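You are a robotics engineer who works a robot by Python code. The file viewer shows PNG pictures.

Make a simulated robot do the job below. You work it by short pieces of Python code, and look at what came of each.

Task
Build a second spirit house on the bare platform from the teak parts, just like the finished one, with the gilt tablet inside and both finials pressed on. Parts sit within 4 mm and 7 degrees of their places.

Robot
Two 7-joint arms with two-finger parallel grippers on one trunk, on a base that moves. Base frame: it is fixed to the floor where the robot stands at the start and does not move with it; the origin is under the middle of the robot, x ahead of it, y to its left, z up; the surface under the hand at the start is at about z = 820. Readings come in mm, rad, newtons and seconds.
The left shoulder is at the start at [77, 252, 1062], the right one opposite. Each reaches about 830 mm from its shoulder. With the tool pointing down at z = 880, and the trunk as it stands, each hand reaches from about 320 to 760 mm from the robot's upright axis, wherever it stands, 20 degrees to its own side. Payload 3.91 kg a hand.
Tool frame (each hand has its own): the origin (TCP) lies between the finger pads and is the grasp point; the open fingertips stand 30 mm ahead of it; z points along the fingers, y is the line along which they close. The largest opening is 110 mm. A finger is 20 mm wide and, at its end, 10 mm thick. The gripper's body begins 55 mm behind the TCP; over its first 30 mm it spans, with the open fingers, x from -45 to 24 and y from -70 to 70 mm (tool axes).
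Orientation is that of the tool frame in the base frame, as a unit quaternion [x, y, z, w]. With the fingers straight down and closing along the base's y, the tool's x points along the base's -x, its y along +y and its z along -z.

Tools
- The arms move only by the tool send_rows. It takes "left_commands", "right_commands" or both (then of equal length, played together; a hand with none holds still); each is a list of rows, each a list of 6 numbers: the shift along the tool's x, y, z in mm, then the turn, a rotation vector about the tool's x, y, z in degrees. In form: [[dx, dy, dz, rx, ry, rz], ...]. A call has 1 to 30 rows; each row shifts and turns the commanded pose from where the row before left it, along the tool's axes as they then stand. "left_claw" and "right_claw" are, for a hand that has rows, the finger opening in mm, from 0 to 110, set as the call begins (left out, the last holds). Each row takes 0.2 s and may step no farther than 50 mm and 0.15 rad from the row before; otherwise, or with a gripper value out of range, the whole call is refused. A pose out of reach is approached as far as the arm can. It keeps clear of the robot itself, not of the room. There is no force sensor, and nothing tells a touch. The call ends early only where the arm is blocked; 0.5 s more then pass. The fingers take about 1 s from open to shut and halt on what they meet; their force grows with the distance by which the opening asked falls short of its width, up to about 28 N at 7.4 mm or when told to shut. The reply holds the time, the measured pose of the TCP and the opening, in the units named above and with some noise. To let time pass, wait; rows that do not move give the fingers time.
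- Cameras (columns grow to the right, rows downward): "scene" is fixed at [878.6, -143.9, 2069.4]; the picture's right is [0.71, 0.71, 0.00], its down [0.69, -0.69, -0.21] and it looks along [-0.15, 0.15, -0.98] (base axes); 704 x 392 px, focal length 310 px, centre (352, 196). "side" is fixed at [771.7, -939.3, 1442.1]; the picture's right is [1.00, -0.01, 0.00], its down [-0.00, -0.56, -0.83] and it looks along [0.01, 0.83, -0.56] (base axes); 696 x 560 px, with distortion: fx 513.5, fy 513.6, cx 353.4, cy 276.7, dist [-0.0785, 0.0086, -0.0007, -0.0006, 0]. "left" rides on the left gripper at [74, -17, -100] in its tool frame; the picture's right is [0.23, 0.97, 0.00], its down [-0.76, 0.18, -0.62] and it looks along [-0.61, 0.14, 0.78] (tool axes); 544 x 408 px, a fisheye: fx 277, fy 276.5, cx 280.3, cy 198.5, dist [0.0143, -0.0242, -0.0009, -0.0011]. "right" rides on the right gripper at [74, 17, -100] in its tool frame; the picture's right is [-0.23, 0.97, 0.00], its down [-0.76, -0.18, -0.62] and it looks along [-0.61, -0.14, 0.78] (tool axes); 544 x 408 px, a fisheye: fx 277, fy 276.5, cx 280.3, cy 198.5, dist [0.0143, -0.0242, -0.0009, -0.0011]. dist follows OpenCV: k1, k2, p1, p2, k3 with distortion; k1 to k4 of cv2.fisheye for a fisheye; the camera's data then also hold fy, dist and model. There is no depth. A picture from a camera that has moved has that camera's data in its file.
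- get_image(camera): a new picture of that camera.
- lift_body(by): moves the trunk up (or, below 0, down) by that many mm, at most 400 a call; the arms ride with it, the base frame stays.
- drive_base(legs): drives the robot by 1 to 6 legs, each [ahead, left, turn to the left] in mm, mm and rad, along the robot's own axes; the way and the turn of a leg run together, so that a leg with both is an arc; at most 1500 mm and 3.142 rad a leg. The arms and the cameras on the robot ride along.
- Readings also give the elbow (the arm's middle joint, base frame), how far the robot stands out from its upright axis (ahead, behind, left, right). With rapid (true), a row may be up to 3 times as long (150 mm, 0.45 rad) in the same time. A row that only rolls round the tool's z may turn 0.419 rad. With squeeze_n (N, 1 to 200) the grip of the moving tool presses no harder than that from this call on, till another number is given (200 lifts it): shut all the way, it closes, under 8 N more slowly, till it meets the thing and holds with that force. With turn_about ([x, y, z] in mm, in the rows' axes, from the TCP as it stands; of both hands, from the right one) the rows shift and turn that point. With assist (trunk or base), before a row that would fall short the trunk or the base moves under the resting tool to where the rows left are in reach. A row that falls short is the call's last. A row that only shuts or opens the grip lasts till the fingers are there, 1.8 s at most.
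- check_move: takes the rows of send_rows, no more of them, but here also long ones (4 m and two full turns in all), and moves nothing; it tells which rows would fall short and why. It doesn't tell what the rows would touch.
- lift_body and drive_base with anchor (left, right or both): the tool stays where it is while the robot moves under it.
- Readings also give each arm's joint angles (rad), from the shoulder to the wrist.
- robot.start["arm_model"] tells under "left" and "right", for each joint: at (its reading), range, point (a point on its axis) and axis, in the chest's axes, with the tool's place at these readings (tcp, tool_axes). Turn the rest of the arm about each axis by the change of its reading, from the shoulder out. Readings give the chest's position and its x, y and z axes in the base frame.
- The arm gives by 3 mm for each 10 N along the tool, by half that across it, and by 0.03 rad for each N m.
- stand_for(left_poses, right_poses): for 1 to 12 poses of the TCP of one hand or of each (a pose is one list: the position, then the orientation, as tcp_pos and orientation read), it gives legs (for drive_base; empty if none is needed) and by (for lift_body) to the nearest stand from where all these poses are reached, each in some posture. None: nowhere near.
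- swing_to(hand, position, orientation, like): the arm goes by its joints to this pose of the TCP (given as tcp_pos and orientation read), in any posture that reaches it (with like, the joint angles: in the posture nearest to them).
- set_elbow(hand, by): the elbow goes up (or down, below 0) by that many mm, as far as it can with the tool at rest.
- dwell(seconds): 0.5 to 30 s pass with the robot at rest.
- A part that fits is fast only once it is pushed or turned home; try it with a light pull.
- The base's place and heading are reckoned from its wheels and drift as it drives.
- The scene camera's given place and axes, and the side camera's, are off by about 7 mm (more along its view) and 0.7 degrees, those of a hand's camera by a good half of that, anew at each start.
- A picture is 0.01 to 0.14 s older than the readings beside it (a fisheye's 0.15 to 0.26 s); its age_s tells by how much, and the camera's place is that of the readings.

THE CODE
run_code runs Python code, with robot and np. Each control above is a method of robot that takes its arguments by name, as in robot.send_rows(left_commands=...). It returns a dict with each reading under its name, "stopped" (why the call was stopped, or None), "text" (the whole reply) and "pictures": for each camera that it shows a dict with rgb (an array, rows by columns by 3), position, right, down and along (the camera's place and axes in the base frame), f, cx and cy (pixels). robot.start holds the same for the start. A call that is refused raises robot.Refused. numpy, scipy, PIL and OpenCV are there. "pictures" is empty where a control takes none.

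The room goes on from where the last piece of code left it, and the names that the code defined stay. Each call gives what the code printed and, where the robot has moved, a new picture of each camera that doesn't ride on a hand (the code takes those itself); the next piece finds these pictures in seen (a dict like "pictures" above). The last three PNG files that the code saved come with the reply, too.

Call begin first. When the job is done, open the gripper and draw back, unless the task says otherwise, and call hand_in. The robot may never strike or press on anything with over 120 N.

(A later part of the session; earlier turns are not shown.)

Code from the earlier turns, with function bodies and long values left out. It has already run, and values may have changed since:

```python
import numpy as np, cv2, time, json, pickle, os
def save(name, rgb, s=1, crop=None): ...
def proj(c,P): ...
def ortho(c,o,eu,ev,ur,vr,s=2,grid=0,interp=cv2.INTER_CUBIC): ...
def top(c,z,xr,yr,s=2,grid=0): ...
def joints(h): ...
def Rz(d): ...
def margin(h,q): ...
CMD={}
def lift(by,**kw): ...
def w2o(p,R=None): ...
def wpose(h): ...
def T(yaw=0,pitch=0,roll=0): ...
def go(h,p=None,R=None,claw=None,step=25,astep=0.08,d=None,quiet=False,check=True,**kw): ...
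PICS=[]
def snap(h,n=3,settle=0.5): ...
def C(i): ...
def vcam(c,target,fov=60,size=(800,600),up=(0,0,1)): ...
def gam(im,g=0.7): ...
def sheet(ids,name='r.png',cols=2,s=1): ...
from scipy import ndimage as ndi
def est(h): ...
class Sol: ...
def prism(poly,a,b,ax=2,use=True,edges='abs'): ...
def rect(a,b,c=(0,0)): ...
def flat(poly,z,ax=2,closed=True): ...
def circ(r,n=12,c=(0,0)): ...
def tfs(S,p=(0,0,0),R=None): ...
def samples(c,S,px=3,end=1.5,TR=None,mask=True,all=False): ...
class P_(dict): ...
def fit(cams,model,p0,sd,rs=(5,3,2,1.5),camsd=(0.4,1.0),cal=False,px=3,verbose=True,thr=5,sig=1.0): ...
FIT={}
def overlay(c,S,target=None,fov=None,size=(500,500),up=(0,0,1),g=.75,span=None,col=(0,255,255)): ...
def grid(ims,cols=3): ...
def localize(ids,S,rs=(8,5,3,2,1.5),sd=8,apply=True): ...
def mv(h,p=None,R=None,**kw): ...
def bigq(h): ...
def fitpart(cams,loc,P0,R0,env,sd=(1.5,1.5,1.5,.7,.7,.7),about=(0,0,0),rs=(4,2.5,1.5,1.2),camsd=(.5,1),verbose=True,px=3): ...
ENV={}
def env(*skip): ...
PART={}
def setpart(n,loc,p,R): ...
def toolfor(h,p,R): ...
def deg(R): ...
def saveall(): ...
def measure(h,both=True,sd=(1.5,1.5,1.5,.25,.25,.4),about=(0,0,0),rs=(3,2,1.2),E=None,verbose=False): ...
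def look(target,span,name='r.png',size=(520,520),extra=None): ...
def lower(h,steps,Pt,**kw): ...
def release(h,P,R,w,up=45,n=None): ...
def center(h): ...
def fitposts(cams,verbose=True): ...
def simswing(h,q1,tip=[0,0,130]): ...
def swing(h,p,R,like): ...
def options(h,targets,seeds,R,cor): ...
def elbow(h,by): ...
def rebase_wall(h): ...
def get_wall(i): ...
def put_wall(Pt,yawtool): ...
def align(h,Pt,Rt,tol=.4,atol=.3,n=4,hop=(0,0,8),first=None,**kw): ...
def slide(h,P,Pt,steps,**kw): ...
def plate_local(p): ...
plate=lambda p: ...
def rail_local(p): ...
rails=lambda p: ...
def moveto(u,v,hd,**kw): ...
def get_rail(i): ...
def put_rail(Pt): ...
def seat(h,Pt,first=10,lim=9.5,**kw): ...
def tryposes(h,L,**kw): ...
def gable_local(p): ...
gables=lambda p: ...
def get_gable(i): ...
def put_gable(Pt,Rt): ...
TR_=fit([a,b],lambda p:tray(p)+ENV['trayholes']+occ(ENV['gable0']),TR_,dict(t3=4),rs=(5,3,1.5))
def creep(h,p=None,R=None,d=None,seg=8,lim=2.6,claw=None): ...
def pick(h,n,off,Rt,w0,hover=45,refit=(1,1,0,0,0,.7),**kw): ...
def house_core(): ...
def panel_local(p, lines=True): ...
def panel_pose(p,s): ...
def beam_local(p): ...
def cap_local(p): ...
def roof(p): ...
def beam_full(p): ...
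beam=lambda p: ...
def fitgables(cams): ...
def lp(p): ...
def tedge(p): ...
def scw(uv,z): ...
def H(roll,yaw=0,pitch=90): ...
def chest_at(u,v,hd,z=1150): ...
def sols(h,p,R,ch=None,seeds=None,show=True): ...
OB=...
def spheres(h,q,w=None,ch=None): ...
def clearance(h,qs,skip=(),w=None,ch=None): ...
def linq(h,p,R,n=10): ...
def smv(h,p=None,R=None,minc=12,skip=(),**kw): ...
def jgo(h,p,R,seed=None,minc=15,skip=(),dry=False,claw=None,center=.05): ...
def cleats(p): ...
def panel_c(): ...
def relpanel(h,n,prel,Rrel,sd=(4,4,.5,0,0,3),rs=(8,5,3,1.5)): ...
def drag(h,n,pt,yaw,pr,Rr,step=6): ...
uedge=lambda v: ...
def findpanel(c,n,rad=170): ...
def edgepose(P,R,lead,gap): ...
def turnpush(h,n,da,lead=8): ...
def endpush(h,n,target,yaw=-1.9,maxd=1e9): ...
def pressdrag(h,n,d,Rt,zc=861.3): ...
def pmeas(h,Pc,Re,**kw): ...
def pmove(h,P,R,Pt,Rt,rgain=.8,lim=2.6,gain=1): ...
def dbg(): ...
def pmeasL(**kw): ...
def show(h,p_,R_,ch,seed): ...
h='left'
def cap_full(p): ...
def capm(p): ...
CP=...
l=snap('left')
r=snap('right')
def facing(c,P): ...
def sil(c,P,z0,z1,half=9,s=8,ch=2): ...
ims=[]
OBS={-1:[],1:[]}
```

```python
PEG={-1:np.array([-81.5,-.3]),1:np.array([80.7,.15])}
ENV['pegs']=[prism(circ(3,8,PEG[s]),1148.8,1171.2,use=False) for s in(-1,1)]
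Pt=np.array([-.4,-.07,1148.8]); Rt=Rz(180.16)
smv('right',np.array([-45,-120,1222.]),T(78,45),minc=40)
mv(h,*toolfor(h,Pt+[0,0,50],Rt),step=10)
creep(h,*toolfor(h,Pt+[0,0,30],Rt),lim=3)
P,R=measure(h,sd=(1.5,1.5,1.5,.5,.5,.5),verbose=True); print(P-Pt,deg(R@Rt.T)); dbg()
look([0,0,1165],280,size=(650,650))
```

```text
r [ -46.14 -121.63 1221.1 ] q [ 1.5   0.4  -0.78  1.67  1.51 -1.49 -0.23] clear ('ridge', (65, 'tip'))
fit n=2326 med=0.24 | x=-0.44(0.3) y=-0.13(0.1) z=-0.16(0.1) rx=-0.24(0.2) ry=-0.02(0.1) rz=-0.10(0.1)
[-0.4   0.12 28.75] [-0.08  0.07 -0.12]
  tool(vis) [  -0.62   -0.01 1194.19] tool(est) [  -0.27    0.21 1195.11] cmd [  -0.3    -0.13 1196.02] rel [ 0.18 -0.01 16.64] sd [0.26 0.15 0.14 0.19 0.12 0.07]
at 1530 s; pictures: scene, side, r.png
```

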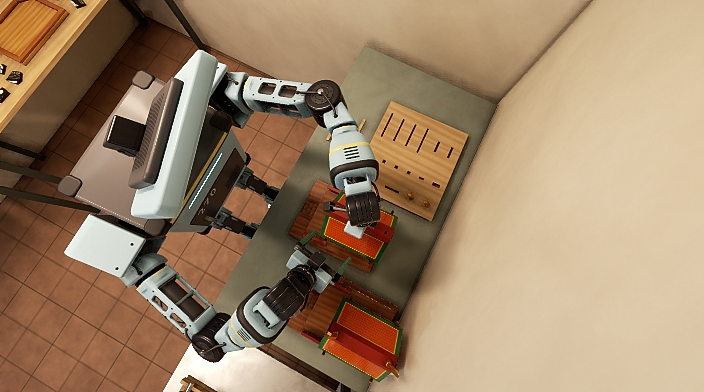

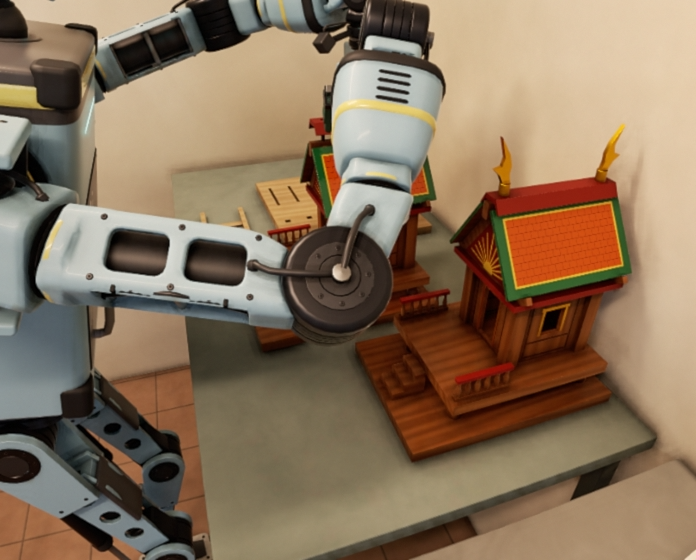

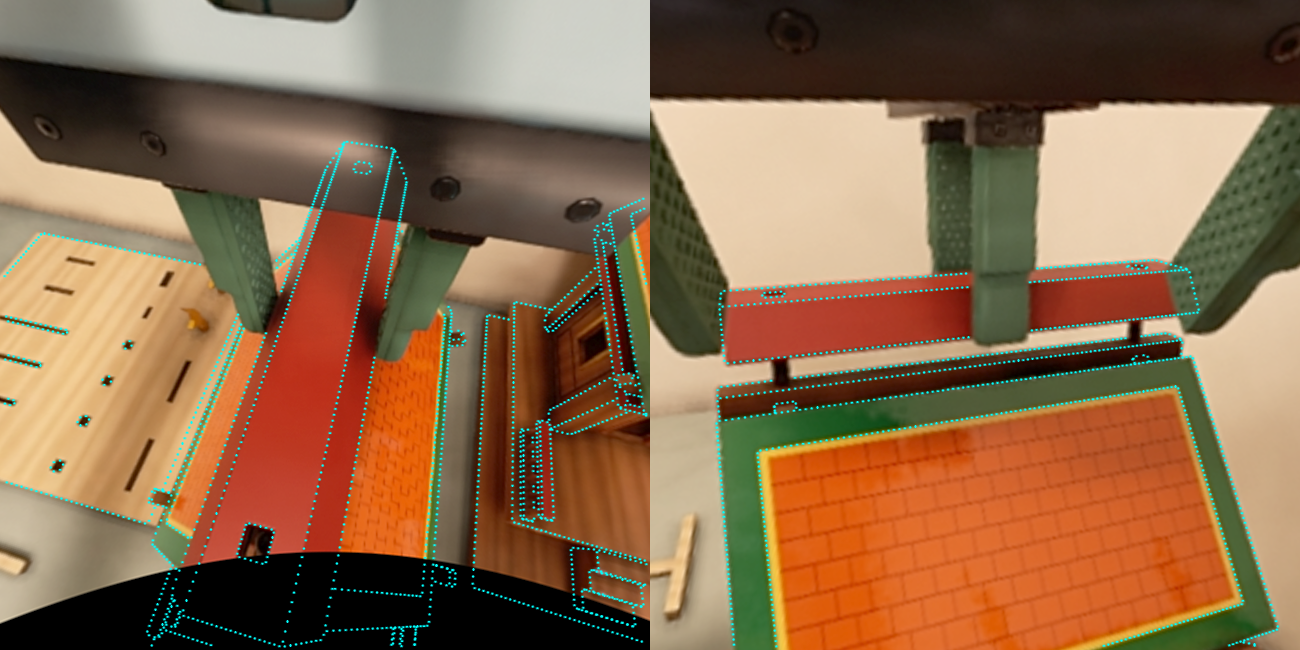

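```python
kw=dict(sd=(1.5,1.5,1.5,.7,.7,.5))
go(h,d=[.3,0,0],quiet=True,check=False)
P,R=lower(h,[4.5],Pt,**kw)
assert np.abs((P-Pt)[:2]).max()<.7
P,R=lower(h,[3.5,3.5],Pt,**kw)
c=FIT['cams'][0]
save('c.png',gam(vcam(c,np.array([-79,0,1172.]),14,(500,500),up=(1,0,0))['rgb'],.5))
look([0,0,1165],280,size=(650,650))
```

```text
down 4.5 part [-0.12  0.11 24.94] rot [  -0.22   -0.15 -179.94] err [ 0.58  0.53 -0.14] [0.07 0.01 0.02]
down 3.5 part [-0.07 -0.06 21.3 ] rot [  -0.15   -0.   -179.95] err [ 0.54 -0.08  0.35] [ 0.07  0.   -0.04]
down 3.5 part [-0.11 -0.04 17.38] rot [  -0.04    0.1  -179.97] err [-0.35 -0.52 -0.55] [ 0.02 -0.01 -0.07]
at 1536 s; pictures: scene, side, c.png, r.png
```

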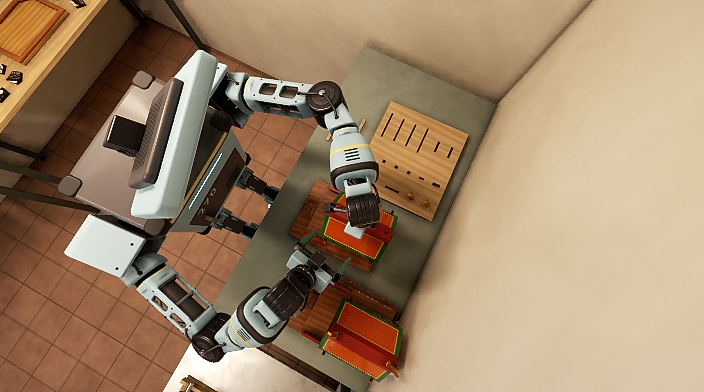

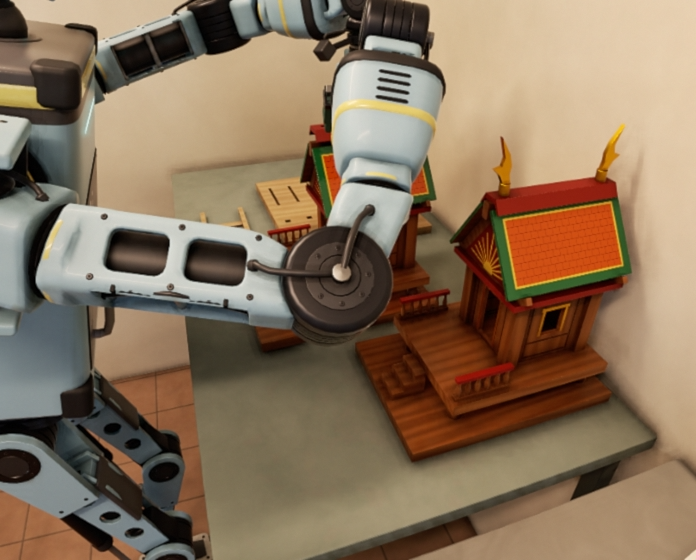

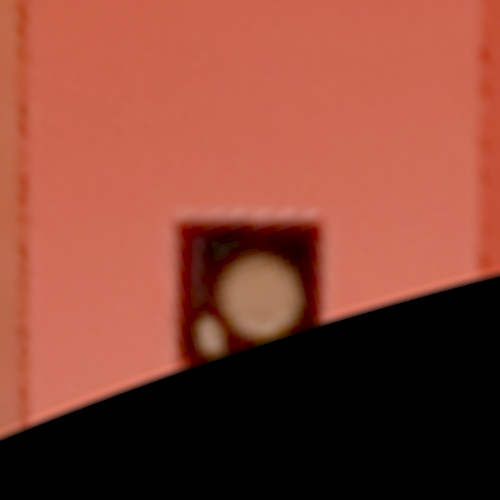

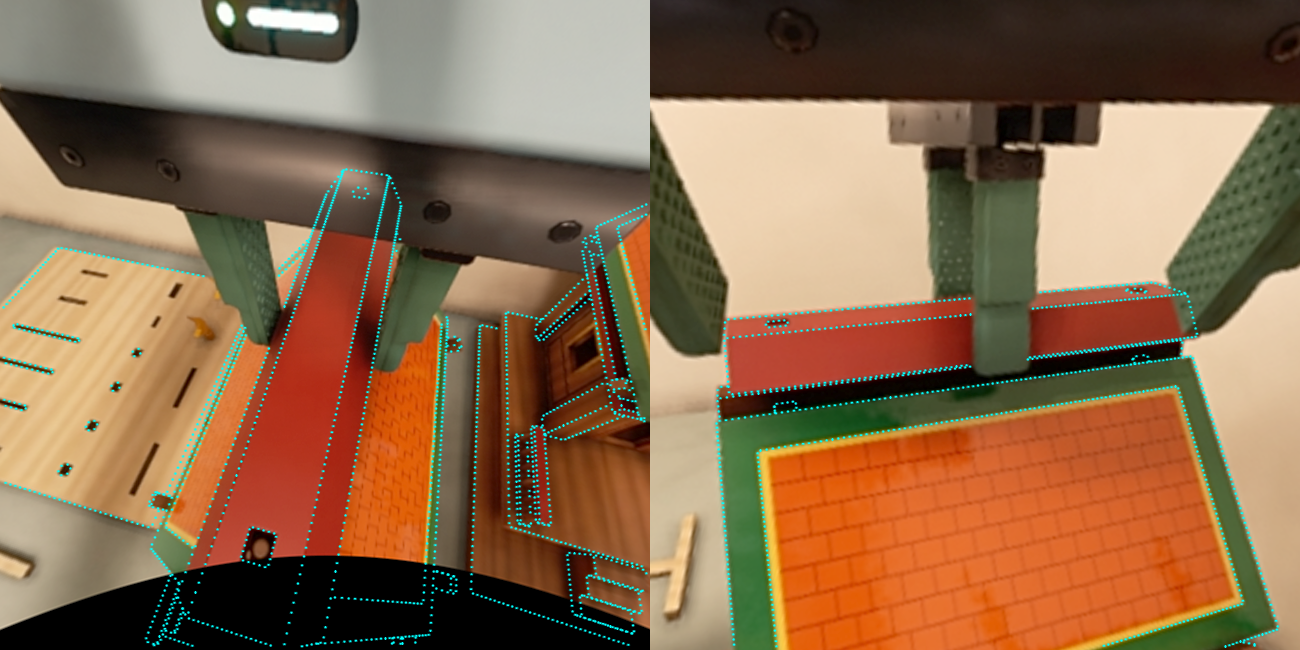

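```python
P,R=lower(h,[7,6],Pt,**kw)
assert P[2]-Pt[2]<5.5
P,R=lower(h,[P[2]-Pt[2]-1],Pt,**kw)
P,R=lower(h,[P[2]-Pt[2]+.7],Pt,**kw)
look([0,0,1155],280,size=(650,650))
```

```text
down 7 part [ 0.03  0.09 10.93] rot [  -0.04   -0.06 -179.98] err [ 0.63  0.07 -0.01] [ 0.07 -0.01 -0.06]
down 6 part [-0.01  0.69  4.93] rot [  0.12   0.02 180.  ] err [-0.01  0.47 -0.13] [ 0.05 -0.01 -0.1 ]
down 3.9323069793399554 part [-0.15  0.3   1.19] rot [  0.12  -0.17 179.98] err [-0.07  0.19  0.11] [ 0.   -0.03 -0.05]
down 1.8928872034045525 part [-0.22  0.17  0.68] rot [ -0.09   0.05 179.97] err [-0.59 -0.24  1.1 ] [ 0.   -0.05 -0.08]
at 1542 s; pictures: scene, side, r.png
```

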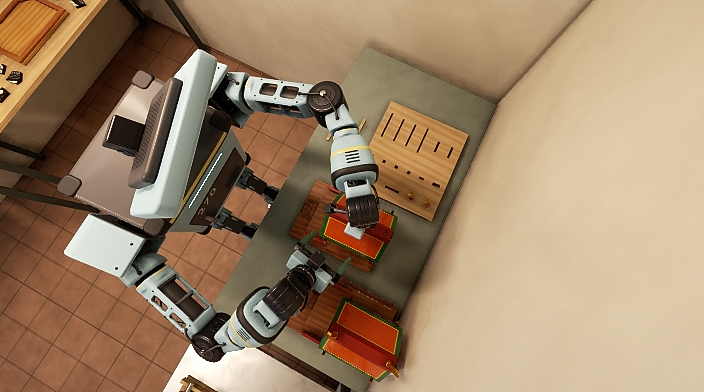

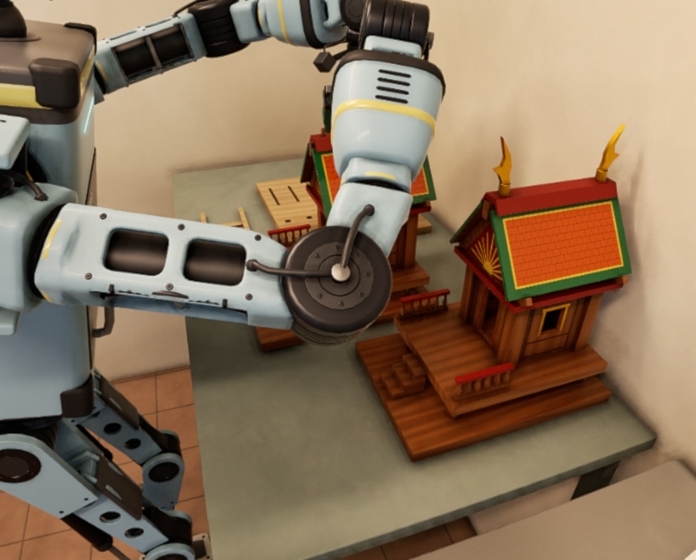

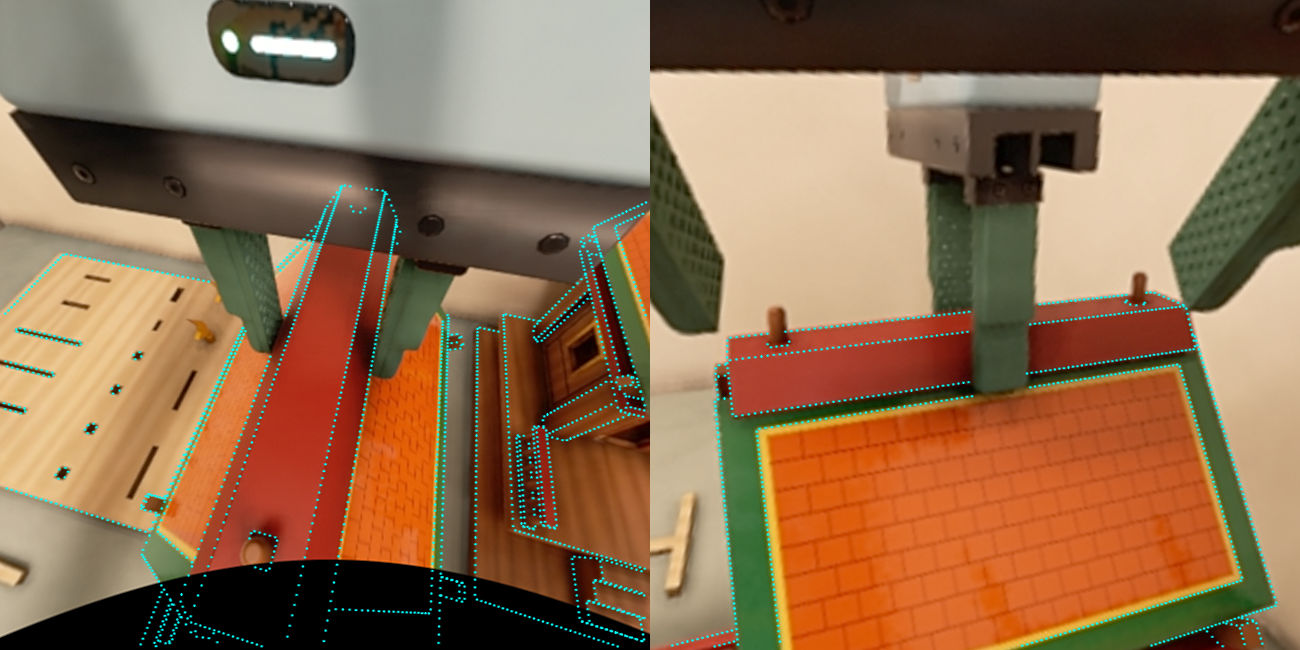

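```python
go(h,d=[0,0,.7],quiet=True,check=False)
release(h,P,R,64,up=60)
l=snap('left'); r=snap('right')
P,R=fitpart([l,r],PART['cap'][0],P,R,env('cap'),sd=(1,1,1,.7,.7,.5),camsd=(.8,1.3),rs=(3,2,1.2)); print(P-Pt,deg(R@Rt.T)); setpart('cap',PART['cap'][0],P,R)
look([0,0,1155],280,size=(650,650)); saveall()
ZC=P[2]+CP.cT; print('cap top',ZC)
```

```text
fit n=2261 med=0.21 | x=-0.01(0.3) y=-0.05(0.1) z=-0.01(0.2) rx=0.27(0.2) ry=0.05(0.1) rz=0.07(0.1)
[-0.22  0.13  0.67] [ 0.24 -0.01 -0.12]
cap top 1157.176142512895
at 1546 s; pictures: scene, side, r.png
```

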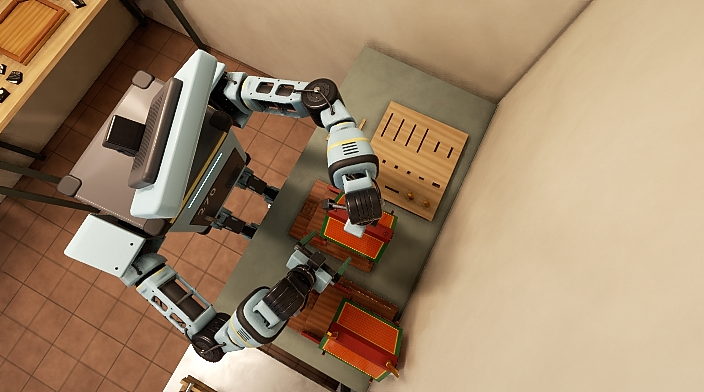

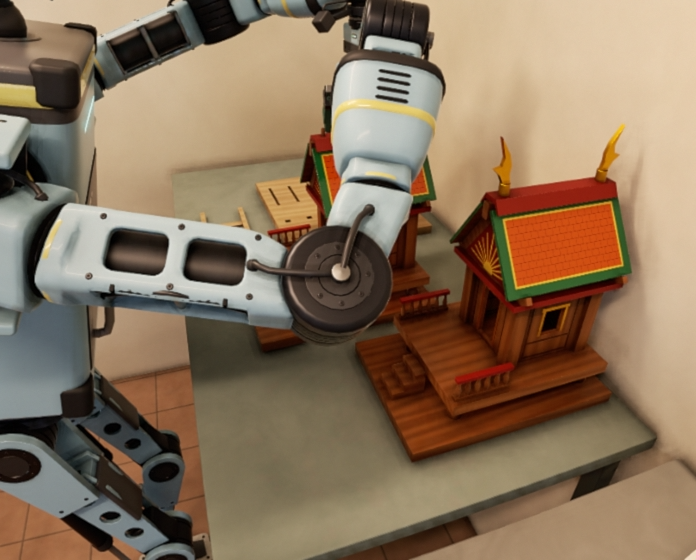

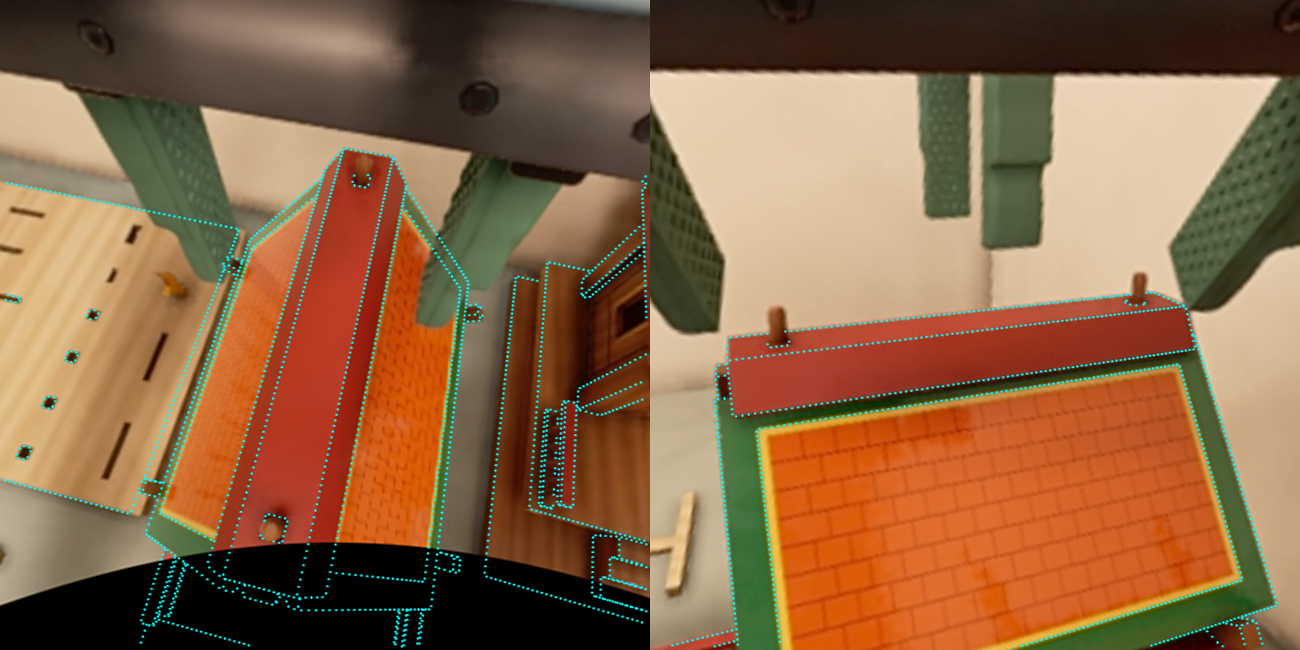

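```python
OB['ridge']=([-105,-25,1030],[105,25,1172])
sd_=[2.0,.3,-1.5,1.0,1.7,-1.5,.6]; sd180=[2.0,.3,-1.5,1.0,1.7,-1.5,-2.4]
for z in (1100,1150):
  for st in ((-500,40,-15),(-500,0,-10),(-500,-30,0),(-510,0,-5)):
    ch=chest_at(*st,z=z)
    print(z,st,'near T0',show('left',[137,217,888],T(0),ch,sd_)[1],'| T180',show('left',[137,217,888],T(180),ch,sd180)[1],'| far',show('left',[205,217,888],T(0,15),ch,sd_)[1][-10:])
for z in (1150,1241):
  for st in ((-500,-120,-10),(-500,-200,0),(-500,-150,-10),(-500,-60,-15),(-500,-100,-20)):
    ch=chest_at(*st,z=z)
    print(z,st,'back T0',show('left',[81,0,1225],T(0),ch,sd_)[1],'| T180',show('left',[81,0,1225],T(180),ch,sd180)[1])
```

```text
1100 (-500, 40, -15) near T0 [ 2.1   0.89 -1.61  1.52  1.57 -1.54  0.89] e0 m0.47 | T180 [ 2.1   0.89 -1.6   1.52  1.57 -1.54 -2.25] e0 m0.47 | far ] e0 m0.64
1100 (-500, 0, -10) near T0 [ 2.1   0.82 -1.61  1.42  1.58 -1.53  0.78] e0 m0.47 | T180 [ 2.1   0.82 -1.61  1.42  1.58 -1.53 -2.36] e0 m0.47 | far ] e0 m0.66
1100 (-500, -30, 0) near T0 [ 2.1   0.55 -1.61  1.17  1.59 -1.53  0.62] e0 m0.47 | T180 [ 2.1   0.55 -1.61  1.17  1.59 -1.53 -2.52] e0 m0.47 | far ] e0 m0.68
1100 (-510, 0, -5) near T0 [ 2.1   0.63 -1.61  1.24  1.59 -1.53  0.7 ] e0 m0.47 | T180 [ 2.1   0.63 -1.61  1.24  1.58 -1.53 -2.44] e0 m0.47 | far ] e0 m0.67
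1150 (-500, 40, -15) near T0 [ 1.93  0.85 -1.62  1.45  1.52 -1.45  0.86] e0 m0.56 | T180 [ 1.93  0.85 -1.62  1.44  1.53 -1.45 -2.28] e0 m0.56 | far ] e0 m0.74
1150 (-500, 0, -10) near T0 [ 1.93  0.78 -1.62  1.35  1.53 -1.45  0.75] e0 m0.56 | T180 [ 1.94  0.78 -1.62  1.35  1.53 -1.45 -2.4 ] e0 m0.56 | far ] e0 m0.75
1150 (-500, -30, 0) near T0 [ 1.94  0.51 -1.62  1.08  1.54 -1.46  0.57] e0 m0.55 | T180 [ 1.94  0.51 -1.62  1.08  1.55 -1.46 -2.57] e0 m0.43 | far ] e0 m0.77
1150 (-510, 0, -5) near T0 [ 1.94  0.59 -1.62  1.15  1.54 -1.46  0.66] e0 m0.55 | T180 [ 1.94  0.59 -1.62  1.15  1.54 -1.45 -2.49] e0 m0.52 | far ] e0 m0.76
1150 (-500, -120, -10) back T0 [ 2.62  0.51 -1.74  1.19  2.01 -1.88  0.89] e0 m0.13 | T180 [ 2.62  0.51 -1.73  1.19  2.01 -1.88 -2.25] e0 m0.12
1150 (-500, -200, 0) back T0 [ 2.6   0.38 -1.77  1.    2.01 -1.87  0.63] e0 m0.13 | T180 [ 2.58  0.38 -1.73  1.    1.98 -1.89 -2.5 ] e0 m0.11
1150 (-500, -150, -10) back T0 [ 2.64  0.57 -1.75  1.23  2.01 -1.89  0.85] e0 m0.12 | T180 [ 2.63  0.58 -1.74  1.23  2.   -1.9  -2.29] e0 m0.11
1150 (-500, -60, -15) back T0 [ 2.62  0.5  -1.73  1.22  2.02 -1.88  1.01] e0 m0.13 | T180 [ 2.62  0.5  -1.71  1.22  2.01 -1.88 -2.13] e0 m0.12
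1150 (-500, -100, -20) back T0 [ 2.68  0.74 -1.75  1.39  2.01 -1.92  1.04] e0 m0.09 | T180 [ 2.67  0.74 -1.73  1.39  2.   -1.92 -2.1 ] e0 m0.09
1241 (-500, -120, -10) back T0 [ 2.2   0.51 -1.74  1.2   1.9  -1.73  0.86] e0 m0.27 | T180 [ 2.19  0.51 -1.72  1.2   1.88 -1.74 -2.27] e0 m0.26
1241 (-500, -200, 0) back T0 [ 2.17  0.38 -1.73  1.    1.88 -1.75  0.61] e0 m0.26 | T180 [ 2.15  0.38 -1.7   0.99  1.85 -1.77 -2.53] e0 m0.24
1241 (-500, -150, -10) back T0 [ 2.21  0.58 -1.75  1.24  1.89 -1.74  0.83] e0 m0.27 | T180 [ 2.2   0.58 -1.73  1.24  1.87 -1.75 -2.31] e0 m0.26
1241 (-500, -60, -15) back T0 [ 2.2   0.5  -1.74  1.23  1.9  -1.73  0.99] e0 m0.28 | T180 [ 2.19  0.51 -1.72  1.23  1.89 -1.74 -2.15] e0 m0.27
1241 (-500, -100, -20) back T0 [ 2.25  0.75 -1.76  1.42  1.89 -1.75  1.02] e0 m0.26 | T180 [ 2.24  0.75 -1.75  1.42  1.88 -1.76 -2.12] e0 m0.25
at 1546 s; pictures: none, as the robot has not moved
```

```python
for z in (1190,1241):
  for st in ((-510,-40,-12),(-510,-60,-12),(-505,-30,-15),(-520,-70,-8)):
    ch=chest_at(*st,z=z); print(z,st)
    for nm,p_,R_,s_ in (('near',[137,217,888],T(0),sd_),('far',[205,217,888],T(0),sd_),('back',[81,0,1228],T(180),sd180),('front',[-81,0,1228],T(0),sd_)):
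        print('   ',nm,show('left',p_,R_,ch,s_)[1])
```

```text
1190 (-510, -40, -12)
    near [ 1.78  0.83 -1.61  1.23  1.52 -1.38  0.62] e0 m0.63
    far [ 1.78  0.56 -1.57  0.67  1.55 -1.4   0.32] e0 m0.61
    back [ 2.44  0.36 -1.7   1.09  1.96 -1.82 -2.19] e0 m0.18
    front [ 2.51  0.57 -1.55  1.78  2.11 -1.78  1.49] e0 m0.23
1190 (-510, -60, -12)
    near [ 1.77  0.86 -1.61  1.23  1.52 -1.37  0.58] e0 m0.63
    far [ 1.78  0.59 -1.57  0.66  1.56 -1.4   0.28] e0 m0.61
    back [ 2.45  0.42 -1.71  1.13  1.96 -1.82 -2.19] e0 m0.18
    front [ 2.51  0.62 -1.55  1.82  2.11 -1.79  1.47] e0 m0.22
1190 (-505, -30, -15)
    near [ 1.77  0.92 -1.61  1.33  1.51 -1.37  0.68] e0 m0.64
    far [ 1.78  0.7  -1.58  0.86  1.55 -1.39  0.43] e0 m0.62
    back [ 2.46  0.43 -1.71  1.18  1.97 -1.82 -2.12] e0 m0.19
    front [ 2.51  0.61 -1.54  1.83  2.12 -1.78  1.55] e0 m0.22
1190 (-520, -70, -8)
    near [ 1.78  0.71 -1.6   1.05  1.53 -1.38  0.48] e0 m0.62
    far [ 1.79  0.28 -1.6   0.15  1.62 -1.4   0.01] e9 m0.12
    back [ 2.42  0.29 -1.7   0.97  1.94 -1.84 -2.31] e0 m0.17
    front [ 2.51  0.56 -1.57  1.74  2.1  -1.77  1.37] e0 m0.23
1241 (-510, -40, -12)
    near [ 1.53  0.68 -1.62  0.95  1.53 -1.28  0.49] e0 m0.72
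    far [ 1.58  0.38 -1.9   0.33  1.89 -1.24  0.15] e16 m0.29
    back [ 2.17  0.34 -1.71  1.03  1.89 -1.75 -2.23] e0 m0.26
    front [ 2.27  0.57 -1.64  1.79  2.02 -1.67  1.43] e0 m0.34
1241 (-510, -60, -12)
    near [ 1.53  0.71 -1.62  0.94  1.54 -1.28  0.45] e0 m0.73
    far [ 1.58  0.41 -1.9   0.34  1.9  -1.23  0.12] e16 m0.30
    back [ 2.17  0.39 -1.71  1.08  1.89 -1.75 -2.24] e0 m0.26
    front [ 2.28  0.62 -1.65  1.82  2.02 -1.68  1.42] e0 m0.33
1241 (-505, -30, -15)
    near [ 1.53  0.78 -1.63  1.08  1.52 -1.27  0.57] e0 m0.73
    far [ 1.53  0.39 -1.61  0.25  1.64 -1.31  0.12] e2 m0.21
    back [ 2.18  0.41 -1.72  1.13  1.9  -1.74 -2.16] e0 m0.27
    front [ 2.28  0.61 -1.64  1.83  2.02 -1.67  1.5 ] e0 m0.34
1241 (-520, -70, -8)
    near [ 1.53  0.52 -1.6   0.67  1.55 -1.3   0.29] e0 m0.64
    far [ 1.69  0.4  -2.2   0.53  2.1  -1.1   0.19] e42 m0.37
    back [ 2.15  0.26 -1.7   0.9   1.86 -1.76 -2.36] e0 m0.24
    front [ 2.27  0.56 -1.65  1.73  2.   -1.67  1.32] e0 m0.33
at 1546 s; pictures: none, as the robot has not moved
```

```python
smv('right',np.array([-110,-200,1300.]),T(68,48),minc=50)
smv('right',np.array([-130,-330,1360.]),T(52,55),minc=50)
smv('left',np.array([-30,150,1225.]),T(0),minc=10)
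smv('left',np.array([-40,330,1130.]),T(0,5),minc=30,claw=70); bigq('left')
print(clearance('right',[joints('right')],ch=chest_at(-508,-30,-15,z=1195)),clearance('left',[joints('left')],ch=chest_at(-508,-30,-15,z=1195)))
moveto(-508,-30,-15,turn_first=False)
lift(-45)
for k in('left','right'): CMD[k]=w2o(*est(k))
print(wpose('left')[0],wpose('right')[0]); bigq('left'); bigq('right')
l=snap('left'); r=snap('right'); p=localize([l['id'],r['id']],env()); print(l['id'],r['id'])
save('c.png',np.hstack([l['rgb'],r['rgb']]))
```

```text
r [-110.85 -199.31 1300.1 ] q [ 1.58  0.62 -0.63  1.96  1.63 -1.56  0.09] clear ('other', (65, 'tip'))
r [-128.92 -329.56 1359.6 ] q [ 1.56  0.92 -0.39  2.01  1.72 -1.58  0.16] clear ('mfin', (113, 'tip'))
l [ -29.27  151.02 1224.2 ] q [ 2.12  0.66 -1.53  1.43  1.79 -1.84  0.81] clear ('ridge', (21, 'tip'))
l [ -41.25  328.56 1129.2 ] q [ 1.97  1.07 -1.58  1.53  1.61 -1.65  0.46] clear ('roof', (93, 'tip'))
l q [ 1.97  1.07 -1.58  1.53  1.61 -1.65  0.46] elbow [-339.2   437.78 1270.2 ]
[('t2stuff', (86, 'elbow')), ('mroof', (137, 'tip')), ('mfin', (142, 'tip'))] [('fins', (56, 'tip')), ('eaves', (67, 'body')), ('house', (93, 'body'))]
drive None [338.6, -243.1, 0.067] chest [340.1, -242.8, 1243.5]
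base [-504.92  -32.37  -15.46]
lift None [367.4, -242.1, 1196.9] [0.9307, 0.0637, -0.3602] [-446.0, 68.0]
[  92.01  238.34 1085.9 ] [-167.6  -373.44 1314.9 ]
l q [ 1.59  1.03 -0.81  1.64  1.36 -1.96  0.48] elbow [-140.02  414.43 1144.4 ]
r q [ 1.68  0.92 -0.32  2.08  1.75 -1.62  0.23] elbow [-395.93 -594.6  1164.3 ]
fit n=1434 med=0.27 | u=1.47(0.4) v=-4.33(0.4) yaw=-0.33(0.0) z=0.39(0.3)
503 504
at 1559 s; pictures: scene, side, c.png
```

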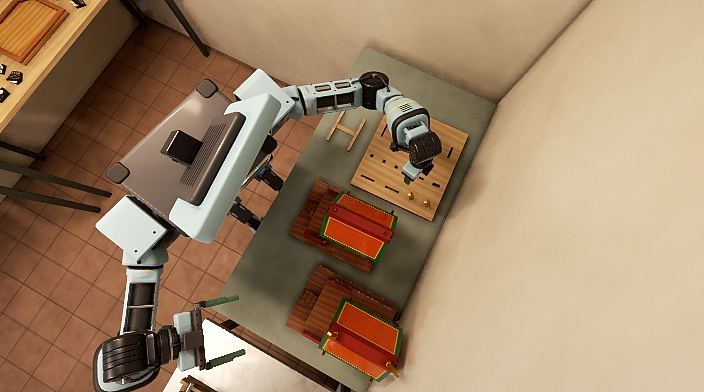

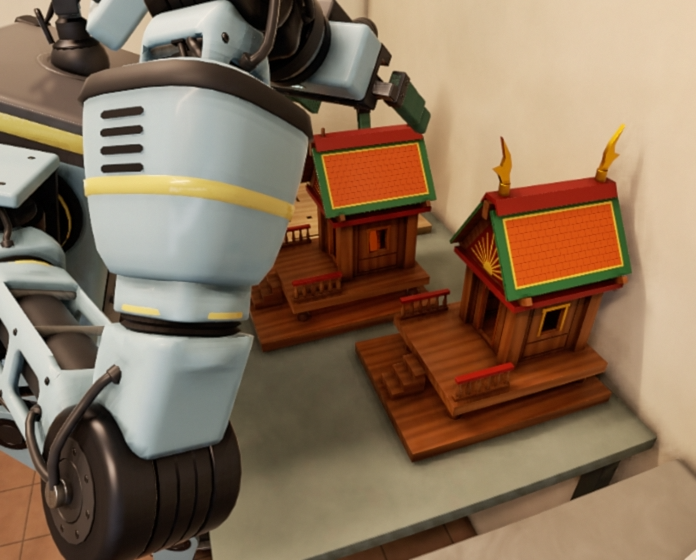

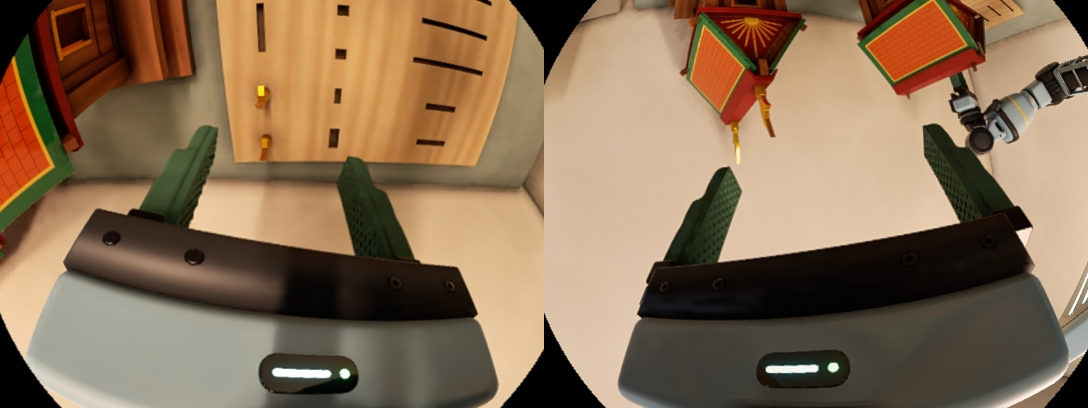

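```python
h='left'; idsF=[]
for p_,R_ in (([105,222,985.],T(0,5)),([70,290,960.],T(-30,25)),([95,270,915.],T(-45,35)),([160,285,905.],T(-85,42))):
    smv(h,np.array(p_),R_,minc=12,claw=100); idsF.append(snap(h,n=5)['id'])
print(idsF); sheet(idsF)
```

```text
l [103.85 220.98 982.3 ] q [ 1.45  1.   -0.93  1.62  1.25 -1.74  0.75] clear ('fins', (41, 'tip'))
l [ 68.99 290.6  958.8 ] q [ 1.12  1.45 -0.87  1.9   1.37 -1.07  0.19] clear ('fins', (28, 'tip'))
l [ 93.02 270.38 913.1 ] q [ 1.03  1.38 -0.89  1.76  1.52 -0.78 -0.24] clear ('fins', (34, 'tip'))
l [158.78 285.1  904.1 ] q [ 1.29  0.98 -0.83  0.92  1.93 -1.4  -1.5 ] clear ('fins', (18, 'tip'))
[505, 506, 507, 508]
at 1569 s; pictures: scene, side, r.png
```

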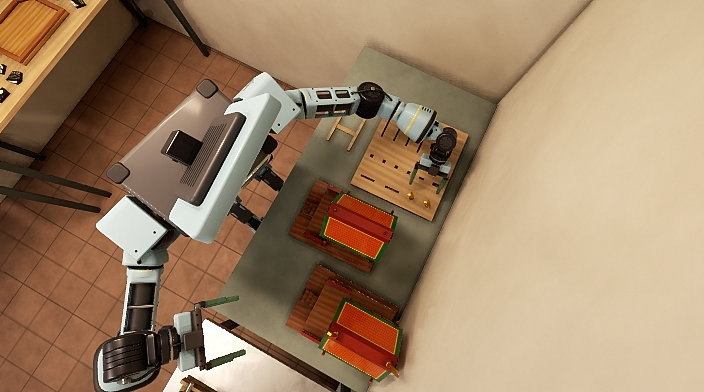

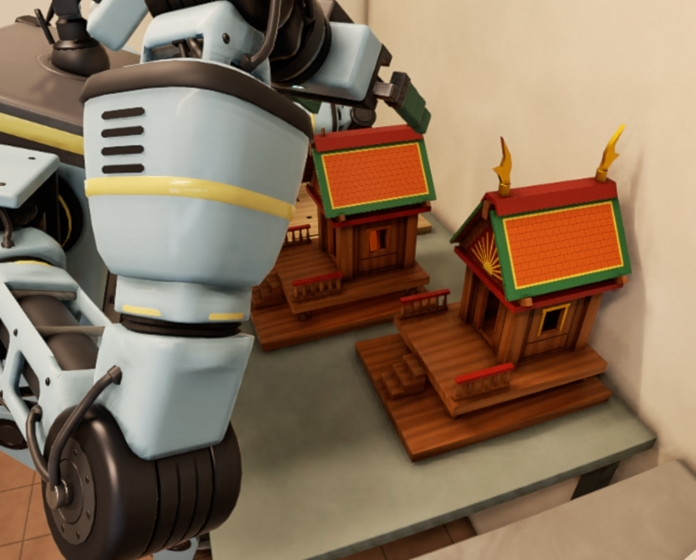

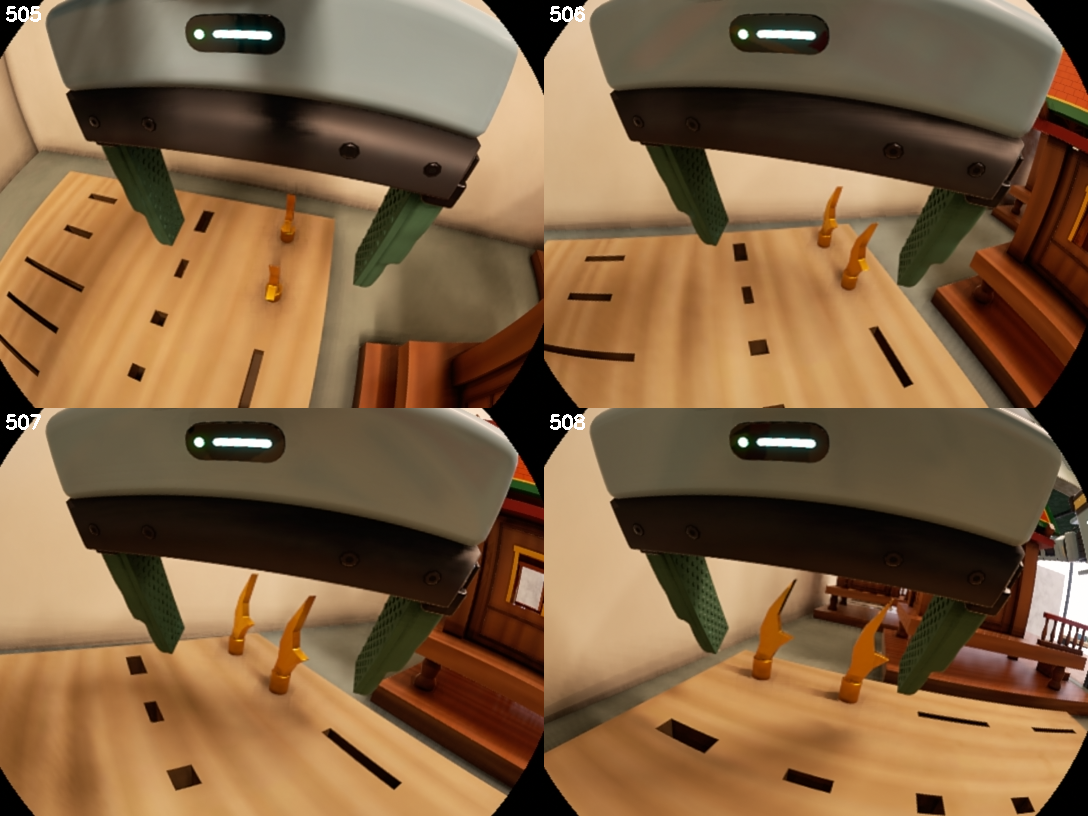

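```python
cams=[C(i) for i in idsF]
TH=P_(a_u=141.3,a_v=311.6,a_l=20,a_w=8,b_u=206.2,b_v=311.4,b_l=26,b_w=12,t0=TR_['t0'],t1=TR_['t1'],t2=TR_['t2'],t3=577.)
def trayx(p):
    R=Rz(TR_['tyaw']); S=[flat(rect(p[k+'_l'],p[k+'_w']),0).tf([p[k+'_u'],p[k+'_v'],842.5],R) for k in 'ab']
    return S
print([ (len(s.V),s.V[:4].round(1).tolist()) for s in ENV['tray']][:3])
E=env()
fit(cams,lambda p:E,P_(),{},rs=(4,2.5,1.5,1.2),camsd=(1,1.5))
FC=FIT['cams']; print(FIT['dp'])
save('a.png',np.hstack([top(FC[0],842.5,(60,260),(160,350),3,grid=10),top(FC[1],842.5,(60,260),(160,350),3,grid=10)]))
save('r.png',gam(ortho(FC[3],[0,217,0],[1,0,0],[0,0,1],(105,230),(835,935),10,grid=5),.9))
```

```text
[(8, [[-114.9, 177.3, 820.5], [245.4, 175.0, 820.5], [247.9, 566.1, 820.5], [-112.4, 568.5, 820.5]])]
fit n=1881 med=0.20 | 
[[ 0.21 -0.52 -0.53 -0.49  0.9   0.36]
 [ 0.58 -1.18 -0.98  0.55  0.99  1.38]
 [ 0.81 -2.21 -0.45  0.15  0.45  0.86]
 [ 0.03 -0.91 -0.59 -0.4   0.98  0.14]]
at 1569 s; pictures: a.png, r.png
```

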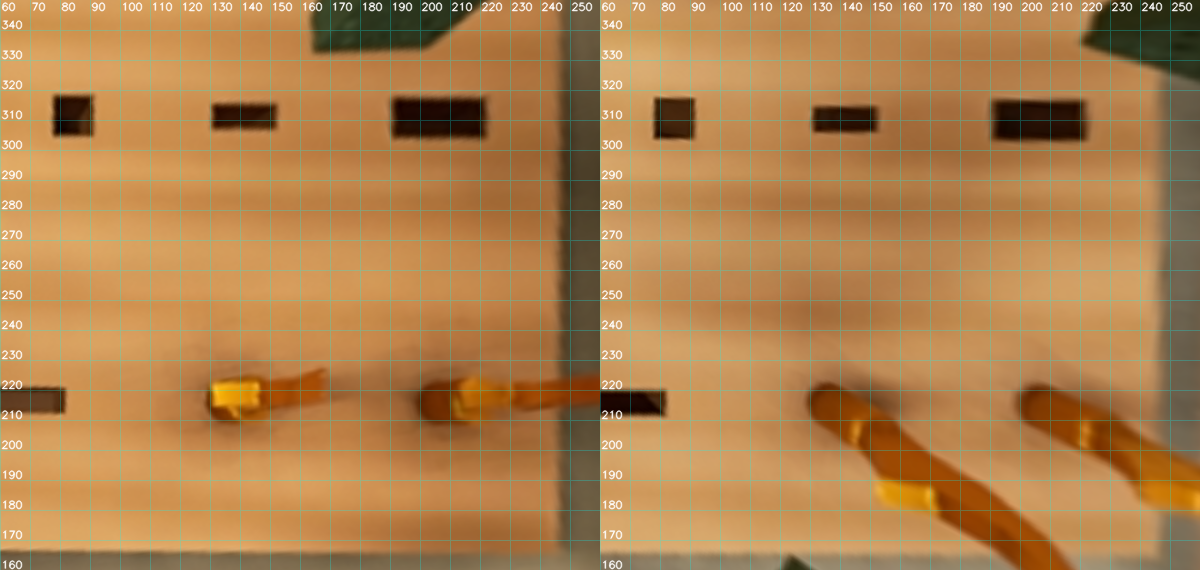

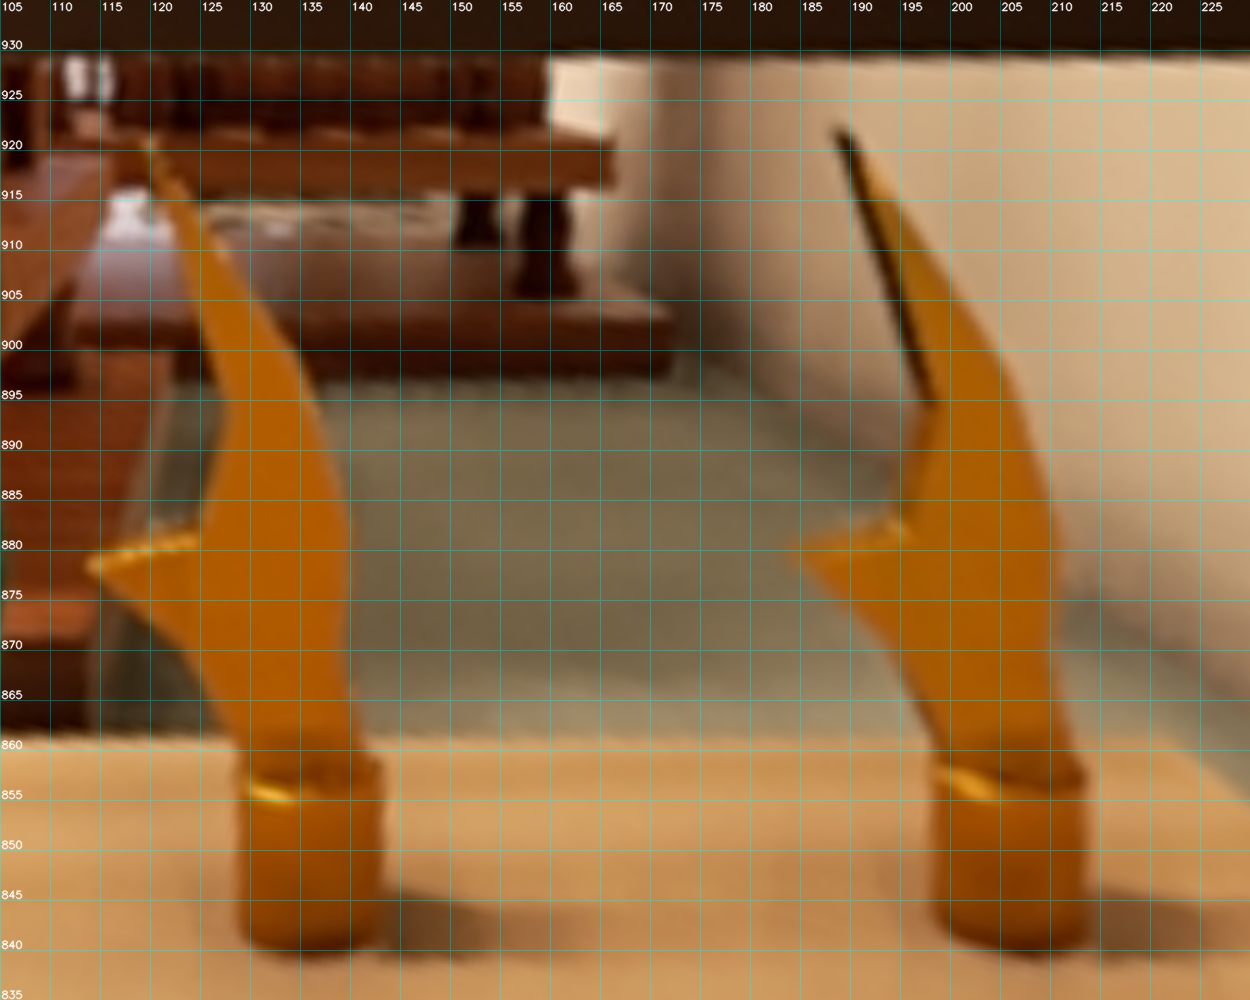

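```python
class Sil(Sol):
    def tf(s,p=(0,0,0),R=None):
        o=Sil((s.V if R is None else s.V@np.asarray(R).T)+np.asarray(p,float),s.E,None,s.use); o.only=s.only; return o
if '_samples0' not in globals(): _samples0=samples
def samples(c,S,px=3,end=1.5,TR=None,mask=True,all=False):
    I,Tt,p,n=_samples0(c,S,px,end,TR,mask,all)
    if not any(hasattr(s,'only') for s in S) or len(I)==0: return I,Tt,p,n
    ok=np.concatenate([[(not hasattr(s,'only')) or np.linalg.norm(s.only-c['position'])<12]*len(s.E) for s in S if (s.use or all) and len(s.E)])
    k=ok[I]; return I[k],Tt[k],p[k],n[k]
def sils(cams,P,R,r,z0,z1,c0=(0,0)):
    out=[]
    for c in cams:
        d=R.T@(c['position']-np.asarray(P)); d=d[:2]-c0; L=np.linalg.norm(d)
        if L<3*r: continue
        d/=L; e=np.array([-d[1],d[0]]); V=[]
        for s in(-1,1):
            q=np.asarray(c0)+r*(d*r/L+s*e*np.sqrt(1-(r/L)**2)); V+=[[*q,z0],[*q,z1]]
        o=Sil(V,[(0,1),(2,3)]); o.only=np.array(c['position']); out.append(o)
    return out
pts=[(5.3,15),(3.3,27),(4.2,39),(-.5,55),(-16.5,79.5),(-8,52),(-10.7,38.5),(-22.3,36),(-12.5,27),(-6.5,15)]
FN=P_(r=7.2,sh=15,ft=7,u0=136,v0=216,u1=206,v1=215.5,yaw0=0,yaw1=0,fz=842.5)
for i,(a,b) in enumerate(pts): FN['x%d'%i]=a; FN['z%d'%i]=b
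def fin_local(p):
    poly=[(p['x%d'%i],p.sh if i in(0,9) else p['z%d'%i]) for i in range(10)]
    return [prism(poly,-p.ft/2,p.ft/2,ax=1),prism(circ(p.r,12),0,p.sh,use=False),flat(circ(p.r*1.01,10),0)]
def fins(p,cams=()):
    S=[]
    for i in(0,1):
        P=np.array([p['u%d'%i],p['v%d'%i],p.fz]); R=Rz(p['yaw%d'%i]); S+=tfs(fin_local(p)+sils(cams,P,R,p.r,1,p.sh-1),P,R)
    return S
TH=P_(a_u=141.3,a_v=311,a_l=22,a_w=8.5,b_u=206.2,b_v=310.6,b_l=31.5,b_w=13.5,t0=TR_['t0'],t1=TR_['t1'],t2=166.5,t3=577.)
def trayfull(p):
    return trayx(p)+tfs([prism([(p.t0,p.t2),(p.t1,p.t2),(p.t1,p.t3),(p.t0,p.t3)],820.5,842.5,edges='b')],(0,0,0),Rz(TR_['tyaw']))
TH['t2']=167.5; TH['t3']=576.5
cams=[C(i) for i in idsF+[503,483]]; E=env('tray')
TH=fit(cams,lambda p:trayfull(p)+E,TH,dict(a_u=1,a_v=1,a_l=1,a_w=1,b_u=1,b_v=1,b_l=1,b_w=1,t1=1,t2=2,t3=2),rs=(4,2.5,1.5,1.2),camsd=(1,1.5))
ENV['tray']=trayfull(TH); E=env(); cams=[C(i) for i in idsF]; print(FIT['dp'])
FN=fit(cams,lambda p:fins(p,cams)+E,FN,dict(u0=2,v0=2,u1=2,v1=2,ft=1),rs=(4,2.5),camsd=(1,1.5))
sd=dict(u0=1,v0=1,u1=1,v1=1,ft=1,r=.5,sh=1,yaw0=3,yaw1=3,fz=.5); sd.update({'x%d'%i:1 for i in range(10)}); sd.update({'z%d'%i:1 for i in range(1,9)})
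FN=fit(cams,lambda p:fins(p,cams)+E,FN,sd,rs=(2.5,1.5,1.2),camsd=(1,1.5),px=2)
ims=[overlay(c,FIT['S'],np.array([FN['u%d'%i]-4,FN['v%d'%i],882]),span=70,size=(330,480)) for i in(0,1) for c in FIT['cams']]
save('r.png',grid(ims,4))
```

```text
fit n=4208 med=0.22 | a_u=141.47(0.2) a_v=311.06(0.2) a_l=21.65(0.3) a_w=8.58(0.2) b_u=206.41(0.2) b_v=310.77(0.2) b_l=31.43(0.4) b_w=13.49(0.2) t1=244.48(0.2) t2=166.70(0.1) t3=577.40(0.4)
[[ 0.23 -0.79 -0.53  0.39  0.59  0.48]
 [ 0.38 -0.76 -0.7   0.85  1.13  1.65]
 [ 0.62 -1.24 -0.19 -0.    0.65  1.37]
 [-0.03 -1.81 -0.44 -0.15  0.48 -0.66]
 [ 0.25 -0.67  0.27 -0.45  0.22  1.03]
 [-0.08 -1.68 -0.25  3.78  0.82 -0.26]]
fit n=2846 med=0.23 | u0=135.89(0.1) v0=215.88(0.1) u1=205.83(0.1) v1=215.60(0.2) ft=6.50(0.2)
fit n=4119 med=0.19 | u0=135.84(0.2) v0=216.12(0.2) u1=205.85(0.2) v1=215.65(0.2) ft=6.46(0.1) r=7.30(0.1) sh=14.84(0.3) yaw0=-0.32(0.7) yaw1=-0.44(0.8) fz=842.64(0.2) x0=6.06(0.4) x1=2.99(0.3) x2=3.90(0.3) x3=-0.69(0.4) x4=-16.67(0.3) x5=-7.96(0.2) x6=-11.37(0.3) x7=-21.80(0.4) x8=-11.68(0.5) x9=-5.95(0.4) z1=27.10(0.9) z2=39.16(0.8) z3=55.06(0.7) z4=79.40(0.4) z5=51.88(0.4) z6=39.07(0.4) z7=36.66(0.4) z8=27.68(0.6)
at 1569 s; pictures: r.png
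```

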